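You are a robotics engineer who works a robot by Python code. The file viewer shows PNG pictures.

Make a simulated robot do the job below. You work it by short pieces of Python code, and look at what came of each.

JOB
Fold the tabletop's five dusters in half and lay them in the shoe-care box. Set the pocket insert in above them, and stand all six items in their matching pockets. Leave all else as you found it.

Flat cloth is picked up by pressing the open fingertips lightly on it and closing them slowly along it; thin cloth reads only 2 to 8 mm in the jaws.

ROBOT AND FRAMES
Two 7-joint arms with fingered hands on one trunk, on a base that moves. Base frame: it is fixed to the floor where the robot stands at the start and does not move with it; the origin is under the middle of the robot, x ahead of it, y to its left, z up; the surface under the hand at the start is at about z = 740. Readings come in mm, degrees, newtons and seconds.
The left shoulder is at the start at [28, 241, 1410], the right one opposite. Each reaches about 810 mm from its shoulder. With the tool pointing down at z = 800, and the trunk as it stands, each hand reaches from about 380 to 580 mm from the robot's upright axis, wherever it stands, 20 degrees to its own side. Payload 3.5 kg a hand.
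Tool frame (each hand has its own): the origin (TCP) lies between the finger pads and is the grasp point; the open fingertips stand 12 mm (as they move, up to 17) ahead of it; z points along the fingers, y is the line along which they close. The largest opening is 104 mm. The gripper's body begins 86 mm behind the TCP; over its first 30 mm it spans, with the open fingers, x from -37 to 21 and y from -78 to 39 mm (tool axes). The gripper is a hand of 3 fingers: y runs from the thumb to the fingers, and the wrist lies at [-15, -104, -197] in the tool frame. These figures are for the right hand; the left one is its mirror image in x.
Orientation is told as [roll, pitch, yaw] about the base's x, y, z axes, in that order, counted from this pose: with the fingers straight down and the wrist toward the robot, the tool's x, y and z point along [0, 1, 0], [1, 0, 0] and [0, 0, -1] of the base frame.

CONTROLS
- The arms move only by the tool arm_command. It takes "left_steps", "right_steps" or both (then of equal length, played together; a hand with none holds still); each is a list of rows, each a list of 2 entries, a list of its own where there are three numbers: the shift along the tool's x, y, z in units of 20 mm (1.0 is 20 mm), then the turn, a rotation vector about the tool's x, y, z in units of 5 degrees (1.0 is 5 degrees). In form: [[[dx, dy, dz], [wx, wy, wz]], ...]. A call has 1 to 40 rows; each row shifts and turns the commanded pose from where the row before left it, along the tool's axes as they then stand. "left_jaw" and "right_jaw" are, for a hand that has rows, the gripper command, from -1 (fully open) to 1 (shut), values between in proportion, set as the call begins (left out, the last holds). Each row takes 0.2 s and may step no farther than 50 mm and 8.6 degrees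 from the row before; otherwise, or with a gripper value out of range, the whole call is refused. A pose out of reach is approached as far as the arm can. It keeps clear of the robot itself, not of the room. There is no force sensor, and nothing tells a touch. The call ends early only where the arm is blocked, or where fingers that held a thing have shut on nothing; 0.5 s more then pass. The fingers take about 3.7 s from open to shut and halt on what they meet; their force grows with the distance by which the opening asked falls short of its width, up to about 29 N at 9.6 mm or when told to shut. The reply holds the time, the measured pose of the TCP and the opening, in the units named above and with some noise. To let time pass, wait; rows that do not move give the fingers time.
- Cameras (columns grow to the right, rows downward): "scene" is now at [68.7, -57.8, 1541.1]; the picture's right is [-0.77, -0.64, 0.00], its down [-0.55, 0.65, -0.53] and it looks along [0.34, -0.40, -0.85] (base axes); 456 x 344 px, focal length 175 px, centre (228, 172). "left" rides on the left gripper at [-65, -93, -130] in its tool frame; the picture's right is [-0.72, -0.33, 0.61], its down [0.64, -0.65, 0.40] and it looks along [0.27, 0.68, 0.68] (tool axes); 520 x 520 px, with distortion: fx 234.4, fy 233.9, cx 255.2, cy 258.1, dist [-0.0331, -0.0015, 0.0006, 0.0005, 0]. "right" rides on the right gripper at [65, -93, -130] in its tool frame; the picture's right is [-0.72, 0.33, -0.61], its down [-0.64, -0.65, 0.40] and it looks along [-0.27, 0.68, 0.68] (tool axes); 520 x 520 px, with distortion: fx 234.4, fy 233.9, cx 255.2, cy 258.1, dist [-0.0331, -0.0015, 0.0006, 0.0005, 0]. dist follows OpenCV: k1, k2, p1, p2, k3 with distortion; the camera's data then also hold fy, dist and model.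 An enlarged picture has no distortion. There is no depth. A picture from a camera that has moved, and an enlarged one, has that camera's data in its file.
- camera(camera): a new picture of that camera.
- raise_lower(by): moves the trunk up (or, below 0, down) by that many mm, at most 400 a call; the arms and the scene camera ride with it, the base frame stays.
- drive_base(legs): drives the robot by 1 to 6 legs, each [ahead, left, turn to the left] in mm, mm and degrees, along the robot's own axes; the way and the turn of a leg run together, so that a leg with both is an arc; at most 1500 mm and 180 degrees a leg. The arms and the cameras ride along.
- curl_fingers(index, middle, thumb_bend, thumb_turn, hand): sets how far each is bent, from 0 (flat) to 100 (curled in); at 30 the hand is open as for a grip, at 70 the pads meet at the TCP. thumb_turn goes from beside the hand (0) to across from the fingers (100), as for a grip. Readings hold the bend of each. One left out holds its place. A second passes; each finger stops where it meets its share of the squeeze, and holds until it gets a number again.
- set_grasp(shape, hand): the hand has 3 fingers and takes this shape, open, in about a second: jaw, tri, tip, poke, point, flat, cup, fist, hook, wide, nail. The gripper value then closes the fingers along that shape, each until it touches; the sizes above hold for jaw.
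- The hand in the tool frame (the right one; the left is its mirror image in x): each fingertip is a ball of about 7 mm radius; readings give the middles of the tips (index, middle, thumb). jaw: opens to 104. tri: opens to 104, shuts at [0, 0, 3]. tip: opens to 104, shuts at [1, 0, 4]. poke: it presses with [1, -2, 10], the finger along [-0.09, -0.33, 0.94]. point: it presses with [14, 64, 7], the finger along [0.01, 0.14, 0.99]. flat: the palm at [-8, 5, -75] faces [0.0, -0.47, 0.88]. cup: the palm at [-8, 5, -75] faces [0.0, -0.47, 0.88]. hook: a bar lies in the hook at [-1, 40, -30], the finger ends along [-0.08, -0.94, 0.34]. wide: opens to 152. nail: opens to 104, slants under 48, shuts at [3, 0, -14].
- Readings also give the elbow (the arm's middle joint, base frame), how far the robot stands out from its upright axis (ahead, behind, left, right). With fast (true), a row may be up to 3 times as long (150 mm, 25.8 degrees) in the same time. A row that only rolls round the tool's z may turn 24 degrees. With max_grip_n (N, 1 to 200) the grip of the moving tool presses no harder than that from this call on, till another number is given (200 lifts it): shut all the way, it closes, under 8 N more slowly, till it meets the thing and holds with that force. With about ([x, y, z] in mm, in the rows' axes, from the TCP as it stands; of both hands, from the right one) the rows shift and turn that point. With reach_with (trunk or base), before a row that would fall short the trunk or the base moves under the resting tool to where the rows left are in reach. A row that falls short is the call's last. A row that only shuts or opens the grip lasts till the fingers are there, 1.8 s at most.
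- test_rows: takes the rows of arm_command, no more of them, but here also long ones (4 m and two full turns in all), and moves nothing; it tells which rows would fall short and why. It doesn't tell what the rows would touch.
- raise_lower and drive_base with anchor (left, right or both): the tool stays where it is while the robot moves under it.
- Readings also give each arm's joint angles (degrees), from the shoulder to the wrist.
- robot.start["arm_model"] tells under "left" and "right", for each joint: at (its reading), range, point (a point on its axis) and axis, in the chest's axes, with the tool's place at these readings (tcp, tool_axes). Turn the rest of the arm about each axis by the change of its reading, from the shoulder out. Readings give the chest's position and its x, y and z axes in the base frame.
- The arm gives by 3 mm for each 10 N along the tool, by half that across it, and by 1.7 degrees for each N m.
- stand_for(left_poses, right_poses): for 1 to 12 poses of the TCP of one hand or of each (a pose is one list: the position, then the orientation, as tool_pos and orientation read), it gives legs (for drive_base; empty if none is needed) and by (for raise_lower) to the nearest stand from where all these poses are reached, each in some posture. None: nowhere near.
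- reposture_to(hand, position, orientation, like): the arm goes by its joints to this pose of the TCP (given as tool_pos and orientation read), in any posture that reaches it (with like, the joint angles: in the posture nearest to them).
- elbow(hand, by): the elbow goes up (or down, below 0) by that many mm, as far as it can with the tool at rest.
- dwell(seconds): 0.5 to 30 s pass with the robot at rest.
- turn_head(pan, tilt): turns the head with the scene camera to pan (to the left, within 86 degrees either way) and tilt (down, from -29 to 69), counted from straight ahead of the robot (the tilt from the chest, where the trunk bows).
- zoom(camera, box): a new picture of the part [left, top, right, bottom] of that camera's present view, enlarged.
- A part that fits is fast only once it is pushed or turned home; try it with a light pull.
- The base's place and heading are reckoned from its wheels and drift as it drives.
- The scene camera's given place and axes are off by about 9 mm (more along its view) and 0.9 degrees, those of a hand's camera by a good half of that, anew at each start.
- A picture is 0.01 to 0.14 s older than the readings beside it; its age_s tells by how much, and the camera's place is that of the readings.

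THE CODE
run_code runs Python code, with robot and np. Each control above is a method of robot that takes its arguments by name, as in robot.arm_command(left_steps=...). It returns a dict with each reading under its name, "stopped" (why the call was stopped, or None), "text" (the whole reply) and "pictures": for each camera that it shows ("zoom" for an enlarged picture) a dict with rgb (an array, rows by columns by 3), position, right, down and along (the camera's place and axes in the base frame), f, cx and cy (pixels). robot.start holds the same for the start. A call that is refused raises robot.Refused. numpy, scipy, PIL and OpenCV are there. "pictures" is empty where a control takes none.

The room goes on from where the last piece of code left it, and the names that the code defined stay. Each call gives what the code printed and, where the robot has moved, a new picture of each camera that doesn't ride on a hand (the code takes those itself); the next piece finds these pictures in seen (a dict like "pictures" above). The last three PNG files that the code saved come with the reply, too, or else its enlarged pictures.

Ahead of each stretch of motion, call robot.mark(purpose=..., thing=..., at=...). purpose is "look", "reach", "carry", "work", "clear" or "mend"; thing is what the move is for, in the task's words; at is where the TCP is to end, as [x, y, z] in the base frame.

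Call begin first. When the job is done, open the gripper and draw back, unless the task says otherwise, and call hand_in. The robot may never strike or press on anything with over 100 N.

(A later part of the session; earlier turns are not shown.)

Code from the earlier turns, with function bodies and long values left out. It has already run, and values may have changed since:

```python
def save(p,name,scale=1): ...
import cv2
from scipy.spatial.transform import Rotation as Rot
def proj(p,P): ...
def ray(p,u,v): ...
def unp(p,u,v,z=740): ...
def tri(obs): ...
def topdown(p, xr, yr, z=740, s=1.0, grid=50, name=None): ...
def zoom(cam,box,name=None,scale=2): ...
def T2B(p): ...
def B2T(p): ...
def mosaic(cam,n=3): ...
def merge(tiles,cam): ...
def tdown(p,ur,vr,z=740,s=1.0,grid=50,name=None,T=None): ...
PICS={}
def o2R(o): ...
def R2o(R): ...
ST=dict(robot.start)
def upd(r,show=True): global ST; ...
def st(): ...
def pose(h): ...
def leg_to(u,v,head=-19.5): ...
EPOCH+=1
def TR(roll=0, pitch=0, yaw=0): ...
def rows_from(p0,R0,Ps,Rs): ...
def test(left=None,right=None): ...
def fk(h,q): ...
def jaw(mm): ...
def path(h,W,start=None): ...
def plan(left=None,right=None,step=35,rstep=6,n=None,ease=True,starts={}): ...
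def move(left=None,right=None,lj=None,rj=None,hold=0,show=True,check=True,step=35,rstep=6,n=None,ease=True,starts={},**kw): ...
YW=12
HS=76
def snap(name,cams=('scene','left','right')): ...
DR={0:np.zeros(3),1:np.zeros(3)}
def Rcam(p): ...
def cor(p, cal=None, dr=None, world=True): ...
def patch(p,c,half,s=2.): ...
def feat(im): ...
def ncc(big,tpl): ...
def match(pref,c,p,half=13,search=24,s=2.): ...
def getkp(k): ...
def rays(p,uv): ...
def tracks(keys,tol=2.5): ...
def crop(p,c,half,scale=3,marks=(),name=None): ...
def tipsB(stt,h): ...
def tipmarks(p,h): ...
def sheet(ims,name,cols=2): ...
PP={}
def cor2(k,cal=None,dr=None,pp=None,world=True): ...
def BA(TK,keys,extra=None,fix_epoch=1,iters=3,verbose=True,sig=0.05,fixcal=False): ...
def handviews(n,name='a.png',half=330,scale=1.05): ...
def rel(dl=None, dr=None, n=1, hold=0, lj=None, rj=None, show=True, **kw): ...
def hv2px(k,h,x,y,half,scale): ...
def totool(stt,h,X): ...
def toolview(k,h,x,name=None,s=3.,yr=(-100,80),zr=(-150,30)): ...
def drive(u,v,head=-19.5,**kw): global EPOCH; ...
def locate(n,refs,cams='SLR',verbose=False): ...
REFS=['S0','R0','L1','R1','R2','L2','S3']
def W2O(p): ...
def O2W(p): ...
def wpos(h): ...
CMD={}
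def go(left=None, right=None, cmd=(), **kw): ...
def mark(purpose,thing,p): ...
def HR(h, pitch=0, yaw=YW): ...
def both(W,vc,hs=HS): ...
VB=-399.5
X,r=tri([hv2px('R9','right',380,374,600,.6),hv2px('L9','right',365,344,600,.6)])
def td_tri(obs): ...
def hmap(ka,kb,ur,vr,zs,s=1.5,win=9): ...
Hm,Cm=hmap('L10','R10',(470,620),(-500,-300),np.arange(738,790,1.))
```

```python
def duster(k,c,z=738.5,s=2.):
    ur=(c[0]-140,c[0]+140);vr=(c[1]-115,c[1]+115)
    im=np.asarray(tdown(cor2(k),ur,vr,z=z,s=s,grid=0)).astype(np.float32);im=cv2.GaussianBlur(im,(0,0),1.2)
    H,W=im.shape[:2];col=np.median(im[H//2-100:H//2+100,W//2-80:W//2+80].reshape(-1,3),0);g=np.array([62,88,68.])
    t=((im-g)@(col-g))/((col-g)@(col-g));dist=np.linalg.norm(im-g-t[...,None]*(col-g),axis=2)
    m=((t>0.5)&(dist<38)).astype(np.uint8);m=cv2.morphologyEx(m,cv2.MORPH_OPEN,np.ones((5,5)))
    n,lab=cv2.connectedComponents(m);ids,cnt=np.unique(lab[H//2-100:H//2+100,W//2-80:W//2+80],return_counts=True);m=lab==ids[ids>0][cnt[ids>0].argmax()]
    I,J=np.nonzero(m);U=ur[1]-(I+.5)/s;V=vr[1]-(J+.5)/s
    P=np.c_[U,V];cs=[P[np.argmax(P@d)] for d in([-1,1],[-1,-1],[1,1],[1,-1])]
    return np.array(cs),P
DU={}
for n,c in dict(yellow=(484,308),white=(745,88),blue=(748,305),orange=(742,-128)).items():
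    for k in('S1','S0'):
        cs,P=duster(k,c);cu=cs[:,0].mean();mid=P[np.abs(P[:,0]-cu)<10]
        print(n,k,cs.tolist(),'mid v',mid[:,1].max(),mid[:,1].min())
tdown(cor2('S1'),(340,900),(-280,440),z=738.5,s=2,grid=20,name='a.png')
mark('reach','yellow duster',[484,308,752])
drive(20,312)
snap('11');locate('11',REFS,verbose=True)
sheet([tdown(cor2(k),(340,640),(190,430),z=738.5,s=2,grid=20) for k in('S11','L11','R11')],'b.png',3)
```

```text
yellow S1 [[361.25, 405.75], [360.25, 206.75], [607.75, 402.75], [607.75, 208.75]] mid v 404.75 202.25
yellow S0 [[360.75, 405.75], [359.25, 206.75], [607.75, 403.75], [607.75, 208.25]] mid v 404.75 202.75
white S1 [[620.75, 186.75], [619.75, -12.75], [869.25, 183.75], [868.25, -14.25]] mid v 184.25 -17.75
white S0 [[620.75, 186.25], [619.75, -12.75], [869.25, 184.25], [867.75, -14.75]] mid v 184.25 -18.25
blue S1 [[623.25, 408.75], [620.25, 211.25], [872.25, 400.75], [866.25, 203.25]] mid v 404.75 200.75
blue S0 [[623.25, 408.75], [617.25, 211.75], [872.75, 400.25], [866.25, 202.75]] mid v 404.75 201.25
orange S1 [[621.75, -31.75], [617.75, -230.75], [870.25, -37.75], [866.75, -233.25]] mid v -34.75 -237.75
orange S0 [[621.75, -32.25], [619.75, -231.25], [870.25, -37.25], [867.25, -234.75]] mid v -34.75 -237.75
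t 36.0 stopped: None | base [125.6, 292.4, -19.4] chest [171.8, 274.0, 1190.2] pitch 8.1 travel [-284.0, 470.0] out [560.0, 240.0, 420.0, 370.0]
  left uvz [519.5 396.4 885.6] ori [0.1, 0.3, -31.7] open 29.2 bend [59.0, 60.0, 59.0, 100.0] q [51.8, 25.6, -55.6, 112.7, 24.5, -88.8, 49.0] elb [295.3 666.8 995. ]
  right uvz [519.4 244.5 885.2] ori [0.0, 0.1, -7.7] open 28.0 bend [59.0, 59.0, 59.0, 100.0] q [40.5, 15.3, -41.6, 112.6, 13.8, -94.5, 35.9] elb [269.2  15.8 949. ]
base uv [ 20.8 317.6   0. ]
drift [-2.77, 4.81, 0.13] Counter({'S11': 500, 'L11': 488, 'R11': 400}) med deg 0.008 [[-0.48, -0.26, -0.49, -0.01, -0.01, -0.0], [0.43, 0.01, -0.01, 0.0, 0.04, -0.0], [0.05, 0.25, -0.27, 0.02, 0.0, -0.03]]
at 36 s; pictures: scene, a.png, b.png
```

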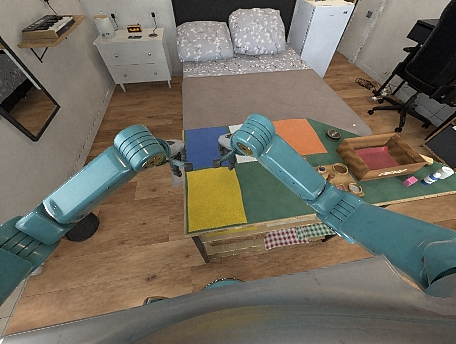

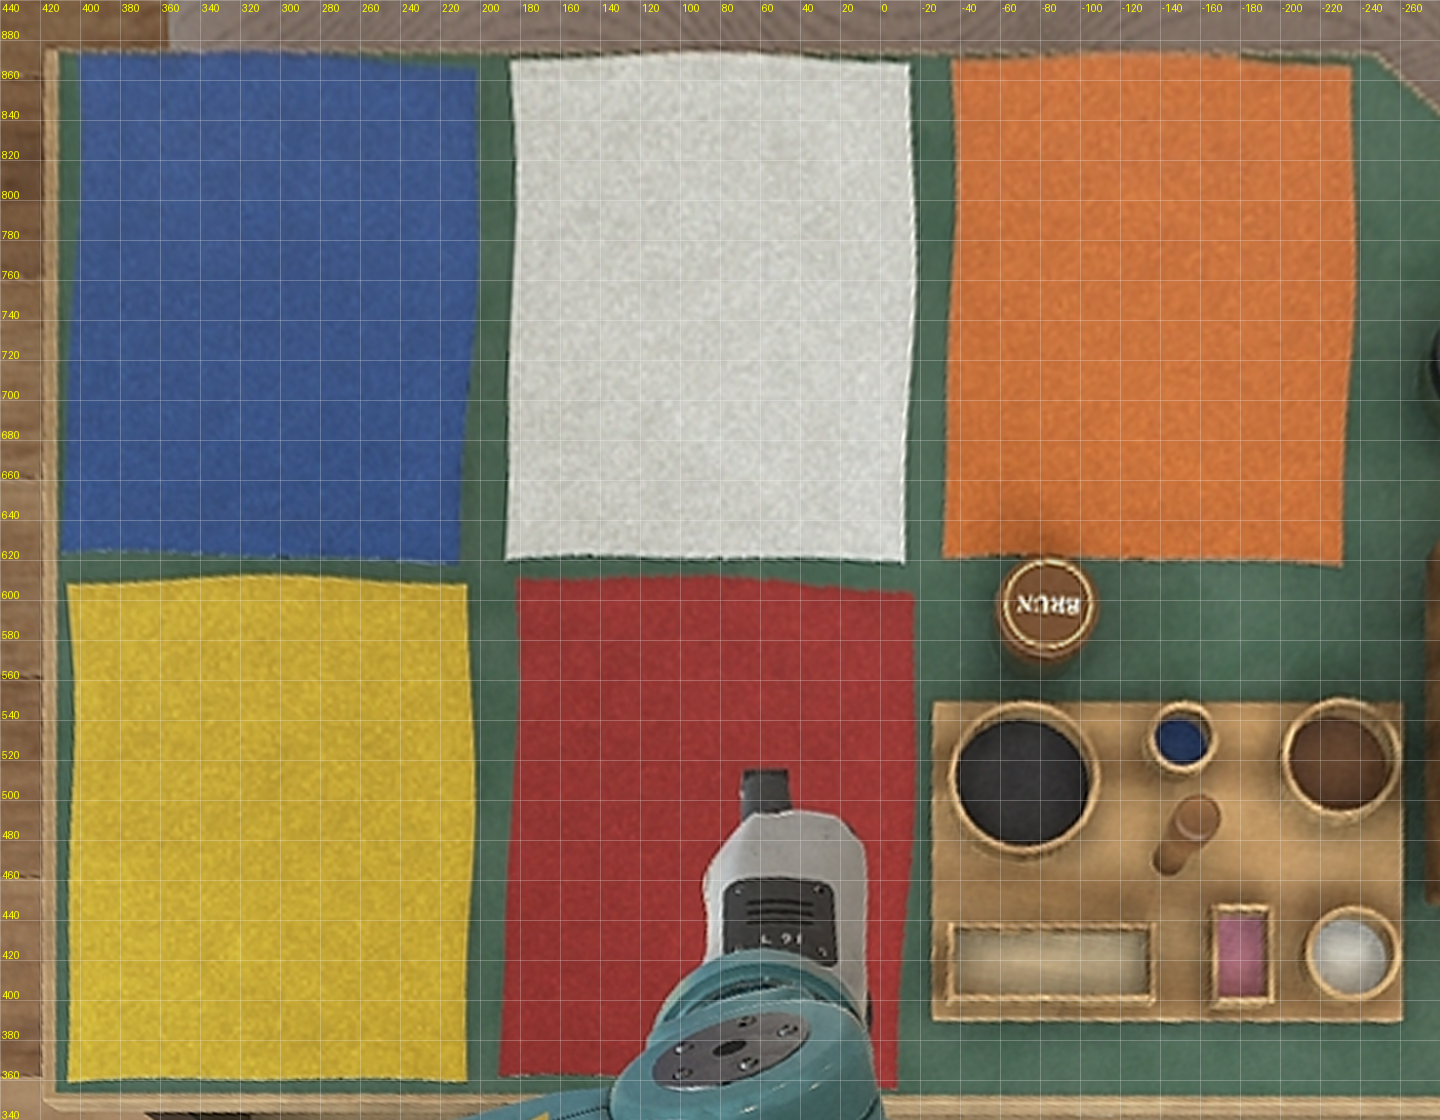

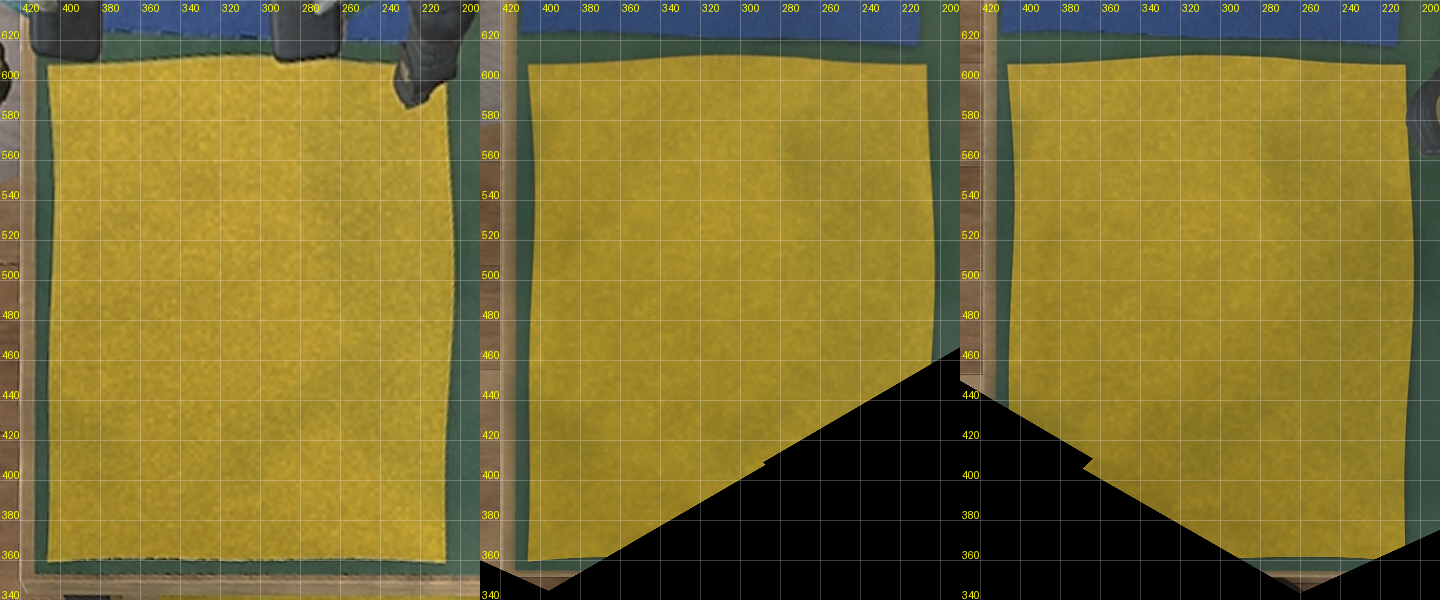

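```python
def pinch(name,uc,vc,rot=0.,tag='p',via=[]):
    a=np.radians(rot);d=np.array([-np.sin(a),np.cos(a),0])*HS;c=np.array([uc,vc,0])
    Rl,Rr=TR(0,0,-YW+rot),TR(0,0,YW+rot)
    mark('reach',name,[uc,vc,752])
    go(left=[(np.array(v)+[0,HS,0],Rl) for v in via]+[(c+d+[0,0,790],Rl),(c+d+[0,0,760],Rl),(c+d+[0,0,749.2],Rl)],right=[(np.array(v)-[0,HS,0],Rr) for v in via]+[(c-d+[0,0,790],Rr),(c-d+[0,0,760],Rr),(c-d+[0,0,749.2],Rr)],lj=jaw(50),rj=jaw(50),step=24)
    ok=all(1.2<ST[h+'_tool_pos'][2]-749.2<6 for h in('left','right')) and all(46<ST[h+'_opening']<54 for h in('left','right'))
    if not ok: print('contact not as expected');return False
    mark('work',name+' (pinch the middle line)',[uc,vc,751])
    rel([0,0,0],[0,0,0],hold=1,lj=1,rj=1)
    snap(tag);handviews(tag,half=420,scale=0.6)
    sheet([tdown(cor2(k+tag),(uc-145,uc+145),(vc-120,vc+120),z=738.5,s=1.6,grid=20) for k in 'SLR'],'b.png',3)
    return True
pinch('yellow duster',484.7,303.8,0,'12')
```

```text
t 38.3 stopped: None | base [125.8, 292.8, -19.4] chest [171.7, 275.2, 1190.1] pitch 8.0 travel [-284.0, 470.0] out [540.0, 240.0, 400.0, 400.0]
  left uvz [488.3 374.6 752.1] ori [0.1, -0.3, -31.7] open 50.0 bend [51.0, 51.0, 50.0, 100.0] q [39.4, 23.2, -64.7, 102.0, 8.1, -72.0, 54.9] elb [248.2 653.3 948. ]
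  right uvz [488.  222.8 752.5] ori [0.0, -0.2, -7.7] open 49.2 bend [51.0, 51.0, 52.0, 100.0] q [24.9, 21.1, -44.8, 105.8, 4.9, -72.0, 38.1] elb [195.7 -13.4 917. ]
   err left [0.7 0.6 2.9]
   err right [0.8 0.8 3.3]
t 41.2 stopped: stopped in row 2 (left hand): the held thing left the tool; the commanded pose is now the measured one | base [125.8, 292.8, -19.4] chest [172.3, 275.0, 1189.8] pitch 8.1 travel [-284.0, 470.0] out [520.0, 240.0, 400.0, 400.0]
  left uvz [489.1 374.1 753.1] ori [0.1, -0.3, -31.7] open 0.0 bend [69.0, 71.0, 70.0, 100.0] q [39.5, 23.2, -64.6, 102.2, 8.2, -72.2, 54.8] elb [249.4 652.7 948. ]
  right uvz [487.8 223.2 751.8] ori [0.0, 0.1, -7.6] open 8.4 bend [69.0, 70.0, 67.0, 100.0] q [25.0, 21.1, -44.9, 105.7, 5.1, -72.2, 38.0] elb [195.4 -12.5 917. ]
  tips [[-5.6, 4.6, 4.8], [12.2, 1.4, 3.9], [0.2, -5.9, 4.4]] [[3.6, 10.7, 2.0], [-11.0, 6.0, 3.8], [1.2, -4.8, 0.4]]
at 41 s; pictures: scene, a.png, b.png
```

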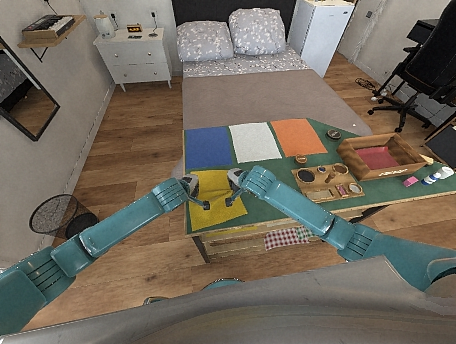

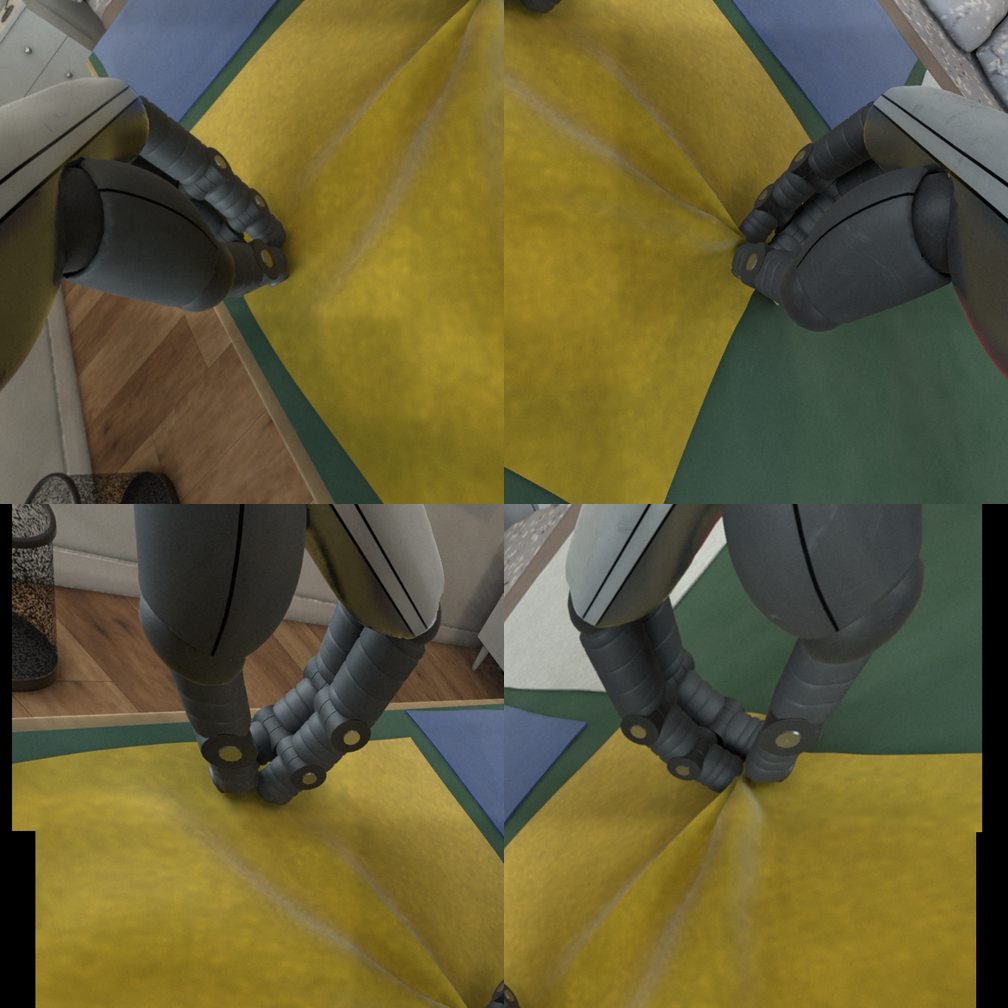

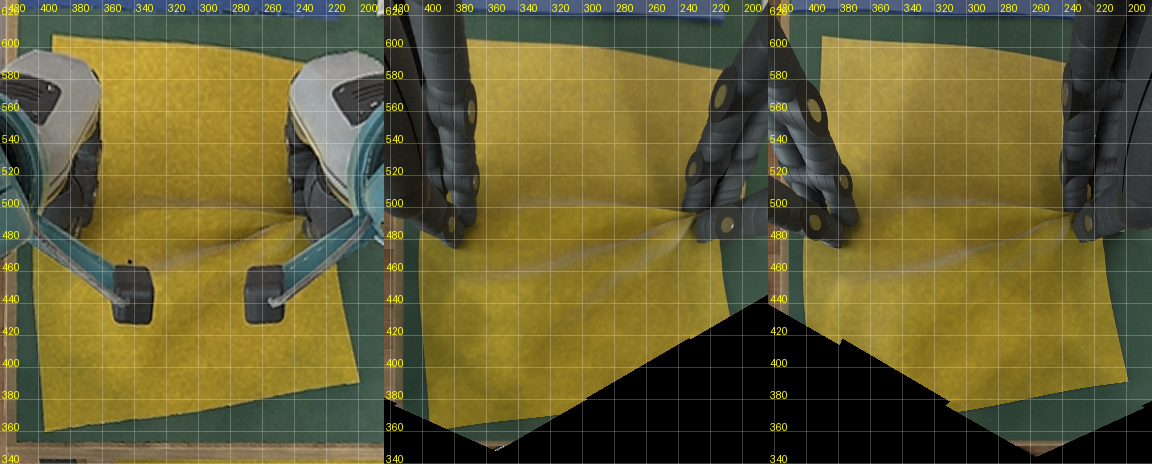

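```python
mark('mend','yellow duster',[484.5,378,751])
Rl=TR(0,0,-YW)
p0,R0=pose('left')
Ps=[T2B(W2O([484.5,378.5,z])) for z in [761]*8+[756,752,749.7]]
Z=Rot.from_rotvec([0,0,-np.radians(DR[EPOCH][2])]).as_matrix()
upd(robot.arm_command(left_steps=rows_from(p0,R0,Ps,[Z@Rl]*len(Ps)),left_jaw=jaw(52)));CMD['left']=(Ps[-1],Z@Rl)
print(ST['left_fingertips'])
snap('13',('left','right'))
r=rel([0,0,0],None,hold=0,lj=jaw(36))
snap('14',('left','right'))
handviews('13',half=300,scale=0.9);handviews('14',half=300,scale=0.9,name='b.png')
sheet([tdown(cor2(k),(340,630),(190,430),z=738.5,s=1.6,grid=20) for k in('L13','R13','L14','R14')],'c.png',4)
```

```text
t 43.9 stopped: None | base [125.8, 292.8, -19.4] chest [172.0, 275.1, 1189.9] pitch 8.1 travel [-284.0, 470.0] out [540.0, 240.0, 400.0, 400.0]
  left uvz [487.2 372.8 752.2] ori [0.1, -0.4, -31.7] open 51.6 bend [50.0, 51.0, 50.0, 100.0] q [39.1, 22.9, -64.5, 102.2, 7.7, -72.2, 54.9] elb [247.5 652.  947. ]
  right uvz [487.7 222.8 751.8] ori [0.0, 0.1, -7.6] open 8.4 bend [69.0, 70.0, 67.0, 100.0] q [25.0, 21.1, -44.8, 105.7, 5.1, -72.2, 37.9] elb [195.7 -13.4 917. ]
[[-5.9, 32.7, 4.4], [10.9, 33.3, 2.6], [0.6, -34.0, 3.1]]
t 45.5 stopped: None | base [125.8, 292.8, -19.4] chest [172.2, 274.9, 1189.8] pitch 8.1 travel [-284.0, 470.0] out [520.0, 240.0, 400.0, 400.0]
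  left uvz [487.6 371.9 750.3] ori [0.1, -0.4, -31.7] open 20.0 bend [70.0, 66.0, 64.0, 100.0] q [39.0, 22.8, -64.6, 101.8, 7.6, -71.9, 54.9] elb [247.9 651.1 946. ]
  right uvz [487.7 223.  751.8] ori [0.0, 0.1, -7.6] open 8.0 bend [69.0, 70.0, 67.0, 100.0] q [25.0, 21.1, -44.9, 105.7, 5.1, -72.2, 38.0] elb [195.4 -12.5 917. ]
  tips [[-4.5, 10.2, 0.7], [11.4, 14.8, 1.4], [-1.5, -5.7, -1.7]] [[3.0, 11.3, 2.1], [-10.3, 5.6, 3.2], [1.2, -4.8, 0.4]]
at 48 s; pictures: scene, a.png, b.png, c.png
```

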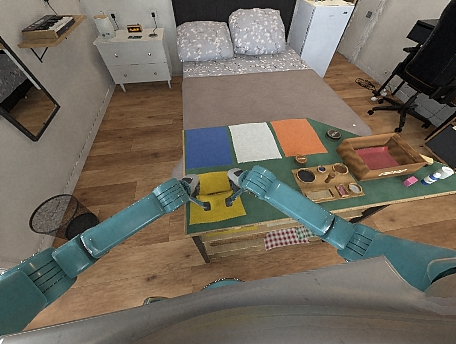

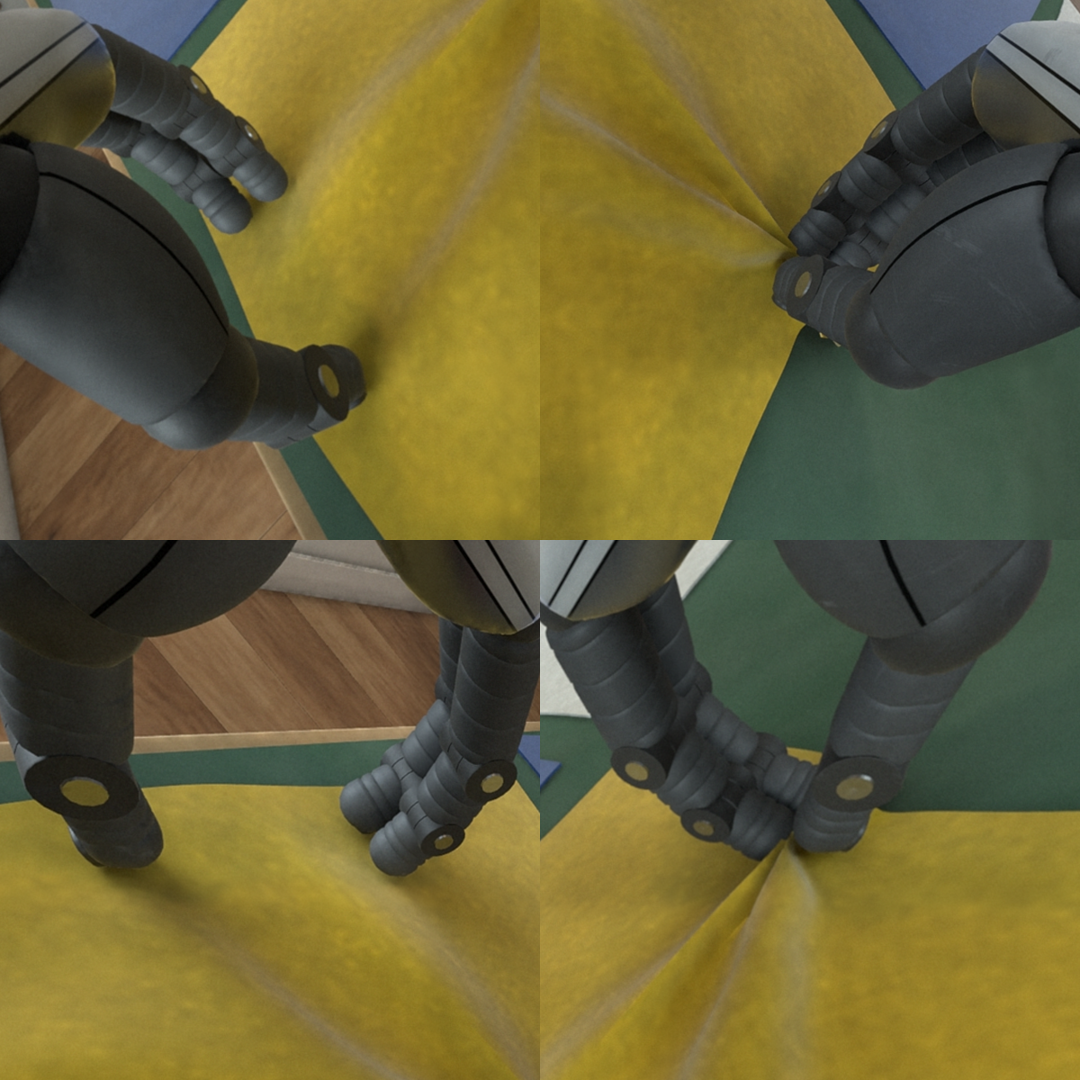

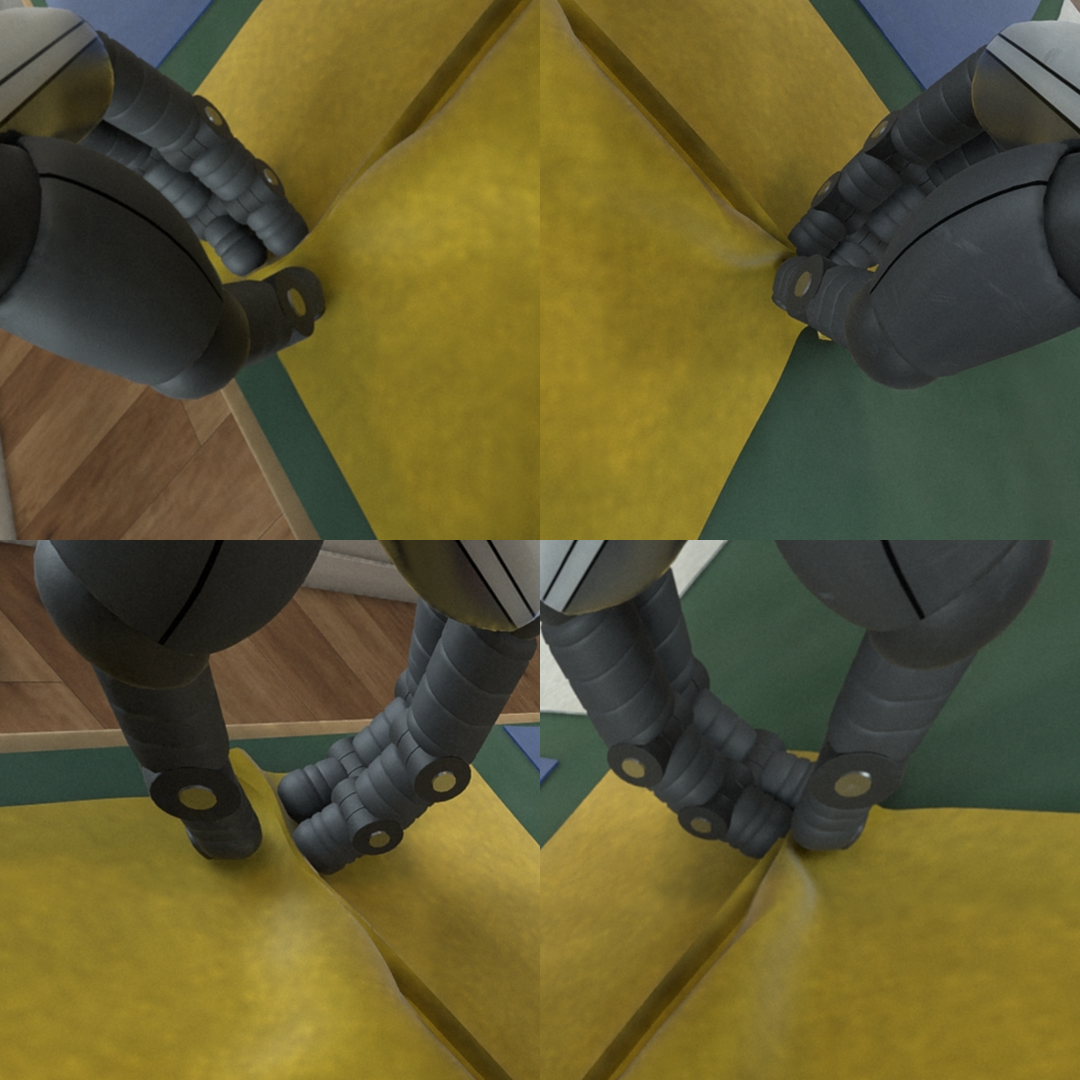

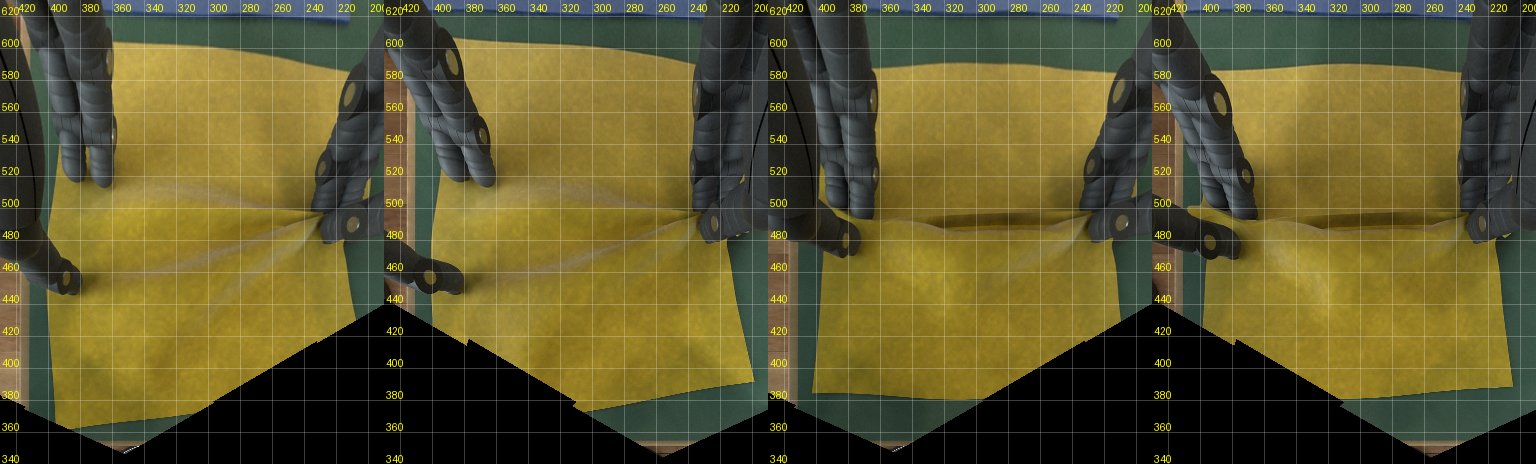

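```python
mark('work','yellow duster (pinch the middle line)',[484.5,303,751])
r=rel([0,0,0],None,hold=0,lj=1)
snap('15',('left','right'));handviews('15',half=300,scale=0.9)
```

```text
t 48.8 stopped: None | base [125.8, 292.8, -19.4] chest [172.1, 274.8, 1189.8] pitch 8.1 travel [-284.0, 470.0] out [520.0, 240.0, 400.0, 400.0]
  left uvz [487.9 371.4 751.6] ori [-0.1, -0.4, -31.7] open 4.8 bend [71.0, 71.0, 67.0, 100.0] q [39.0, 22.8, -64.5, 101.9, 7.8, -71.9, 54.9] elb [247.9 651.1 946. ]
  right uvz [487.6 223.  751.9] ori [0.0, 0.1, -7.6] open 8.0 bend [69.0, 70.0, 67.0, 100.0] q [25.0, 21.1, -44.9, 105.7, 5.2, -72.2, 37.9] elb [195.4 -12.5 917. ]
  tips [[-6.6, 7.1, 3.2], [10.2, 5.3, 0.9], [-1.2, -7.6, 0.3]] [[3.0, 11.3, 2.1], [-10.3, 5.6, 3.2], [1.2, -4.8, 0.4]]
at 51 s; pictures: scene, a.png
```

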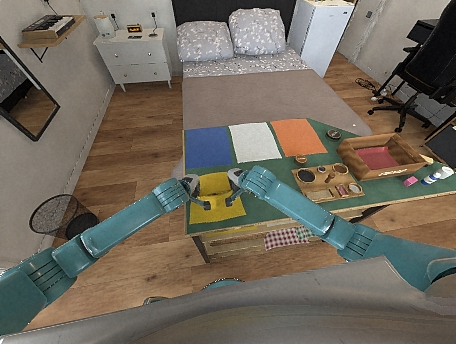

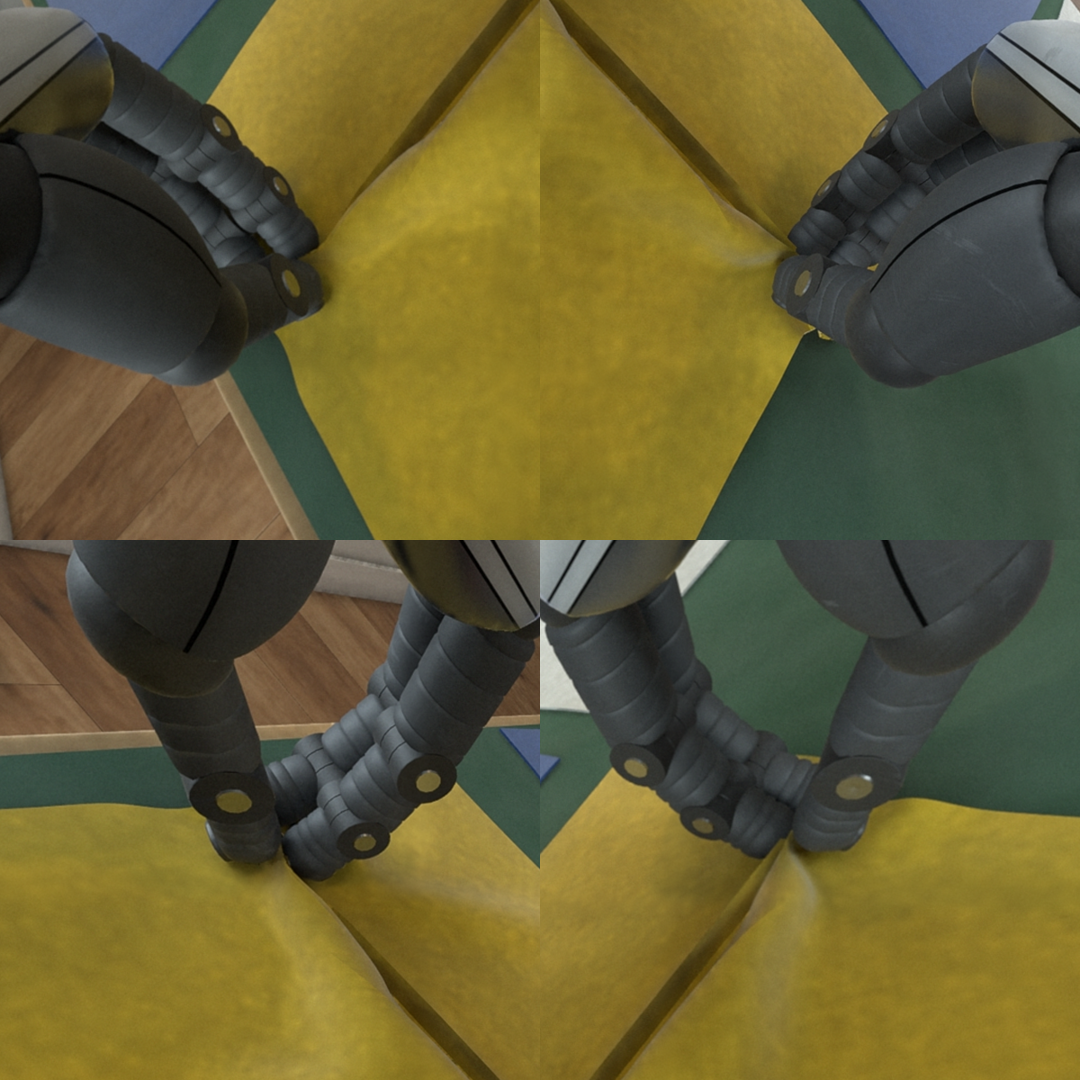

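```python
mark('work','yellow duster (fold in half)',[620,302,945])
go(**both([(485,800,0),(500,885,0),(560,935,0),(620,945,0)],302.5,hs=75),cmd=('left',),step=26)
snap('16');handviews('16',half=600,scale=0.6)
crop(PICS['S16'],(700,600),350,1.6,name='b.png')
```

```text
t 54.0 stopped: None | base [125.8, 292.8, -19.4] chest [172.6, 274.8, 1189.7] pitch 8.1 travel [-284.0, 470.0] out [650.0, 240.0, 360.0, 350.0]
  left uvz [622.  371.1 944.7] ori [-0.1, 0.2, -31.7] open 0.0 bend [70.0, 71.0, 68.0, 100.0] q [66.2, 13.4, -51.2, 86.7, 30.3, -85.3, 37.9] elb [ 351.8  606.2 1044. ]
  right uvz [622.1 221.8 944.8] ori [0.1, 0.1, -7.6] open 8.0 bend [69.0, 70.0, 67.0, 100.0] q [56.3, 11.2, -34.2, 91.2, 21.7, -90.9, 24.9] elb [ 331.5   34.6 1005. ]
   err left [-0.9 -0.3 -0.3]
   err right [-0.4  0.4 -0.2]
at 56 s; pictures: scene, a.png, b.png
```

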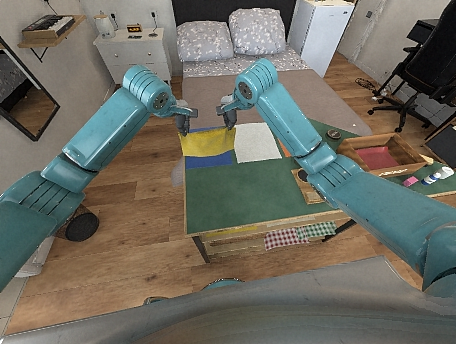

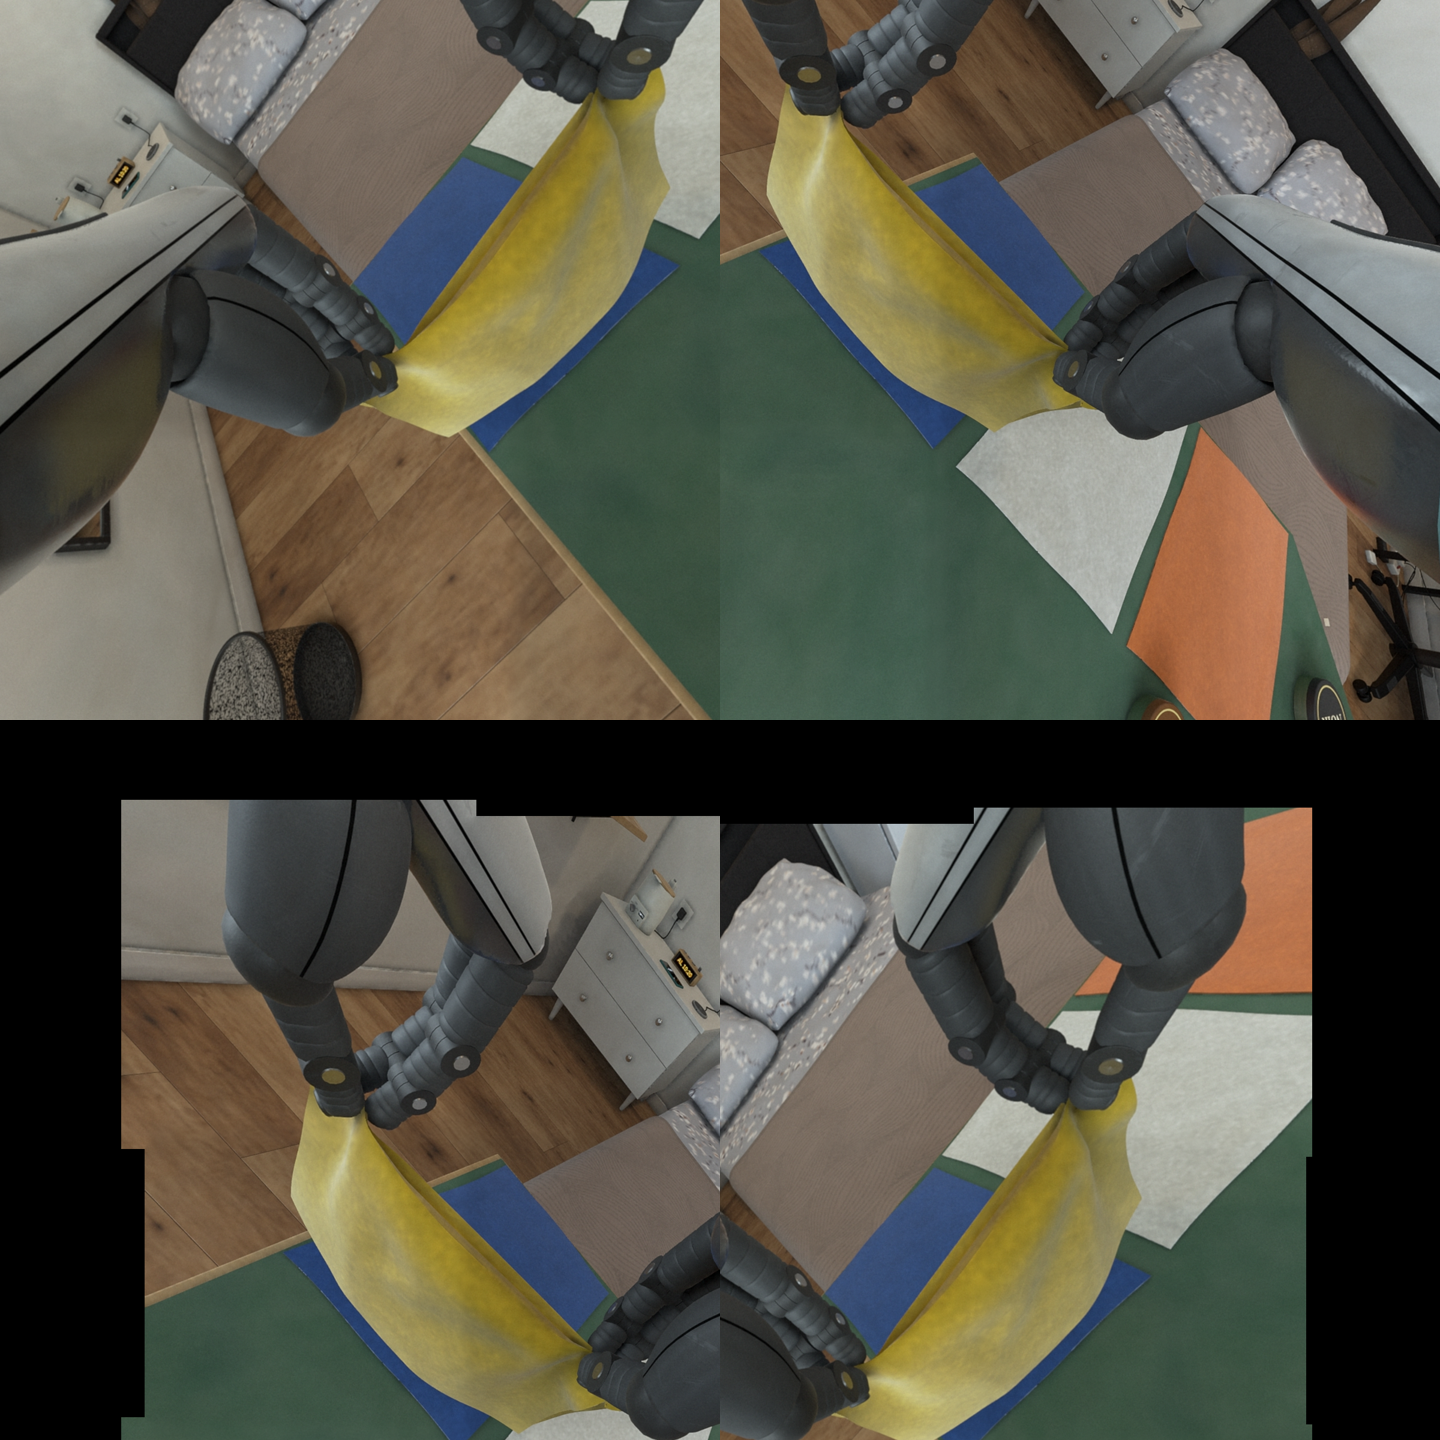

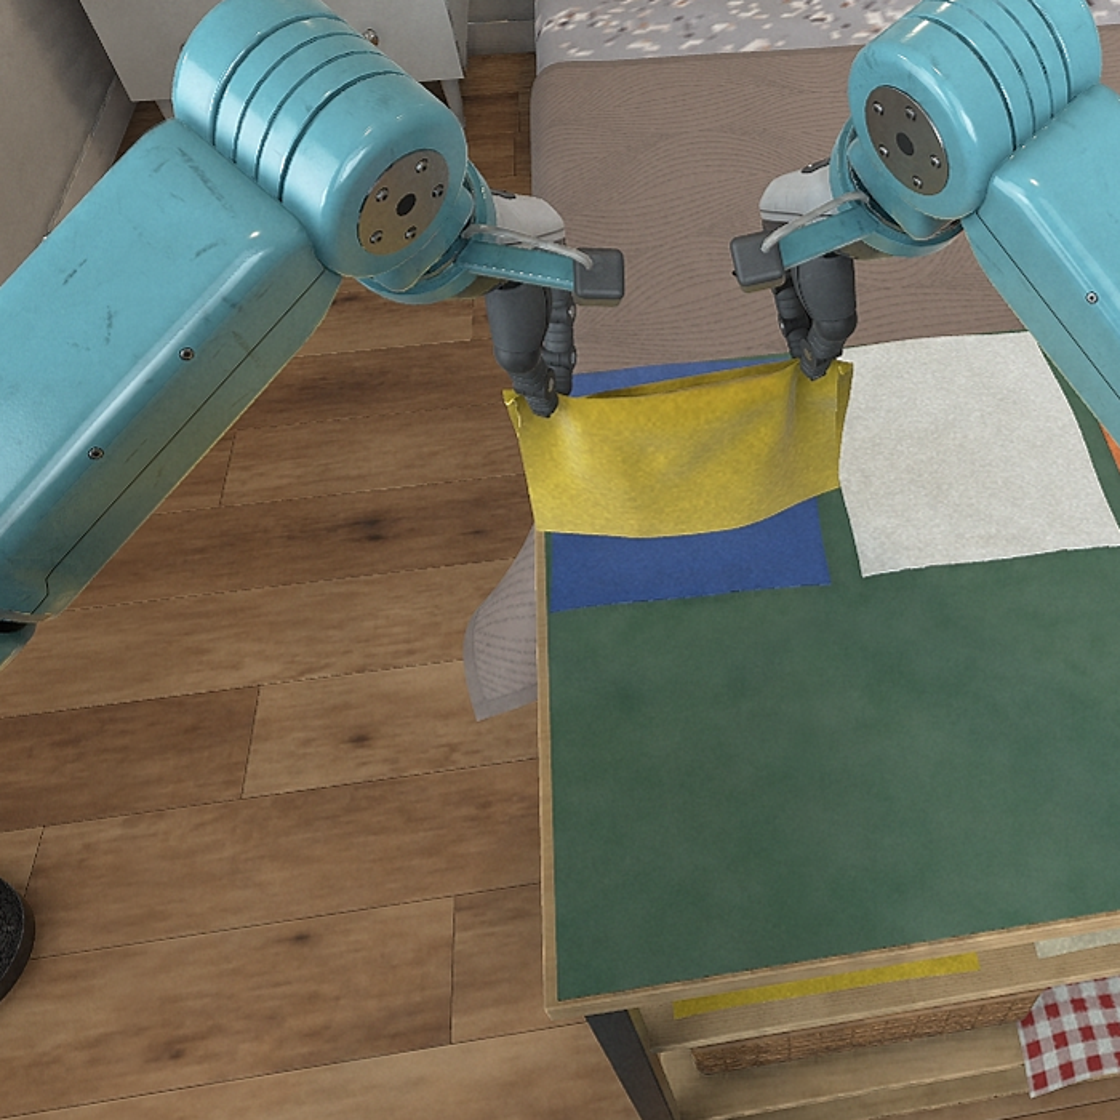

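```python
def W(X): return B2T(X)
X,r=tri([hv2px('L16','left',448,436,600,.6),hv2px('R16','left',291,476,600,.6),(cor2('S16'),350+535/1.6,250+530/1.6)]);print('low left',W(X),r)
X,r=tri([hv2px('R16','right',276,431,600,.6),hv2px('L16','right',421,476,600,.6),(cor2('S16'),350+839/1.6,250+488/1.6)]);print('low right',W(X),r)
print(wpos('left'),wpos('right'))
mark('carry','yellow duster',[655,VB,945])
drive(56,-378)
snap('17');locate('17',REFS+['S7'],verbose=True)
print(wpos('left'),wpos('right'))
sheet([tdown(cor2(k),(420,720),(-560,-240),z=810,s=2,grid=20) for k in('S17','L17','R17')],'a.png',2)
crop(PICS['S17'],(760,600),350,1.6,name='b.png')
```

```text
low left [619.6 402.5 827.6] [0.6 0.3 0.7]
low right [620.8 207.2 834.1] [0.8 1.  1.7]
[619.1 377.2 944.7] [619.6 227.9 944.8]
t 60.1 stopped: None | base [-71.3, -371.0, -19.7] chest [-23.6, -386.3, 1189.6] pitch 8.1 travel [-284.0, 470.0] out [650.0, 240.0, 360.0, 350.0]
  left uvz [ 658.3 -322.   944.1] ori [-0.1, 0.0, -32.2] open 0.0 bend [70.0, 71.0, 68.0, 100.0] q [66.1, 13.4, -51.3, 86.9, 30.1, -85.1, 38.0] elb [ 390.3  -83.5 1044. ]
  right uvz [ 656.9 -471.9  943.9] ori [0.1, 0.0, -8.1] open 8.0 bend [69.0, 70.0, 67.0, 100.0] q [56.1, 11.3, -34.2, 91.4, 21.6, -90.7, 24.9] elb [ 363.9 -656.2 1005. ]
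base uv [  56.6 -373.5    0. ]
drift [-1.72, -1.34, 0.37] Counter({'S17': 743, 'R17': 605, 'L17': 379}) med deg 0.009 [[-0.08, -0.15, 0.08, -0.01, -0.03, -0.02], [0.26, -0.09, -0.1, 0.03, 0.01, 0.01], [-0.18, 0.24, 0.18, 0.02, -0.01, -0.0]]
[ 656.2 -319.5  944.1] [ 655.8 -469.4  943.9]
at 65 s; pictures: scene, a.png, b.png
```

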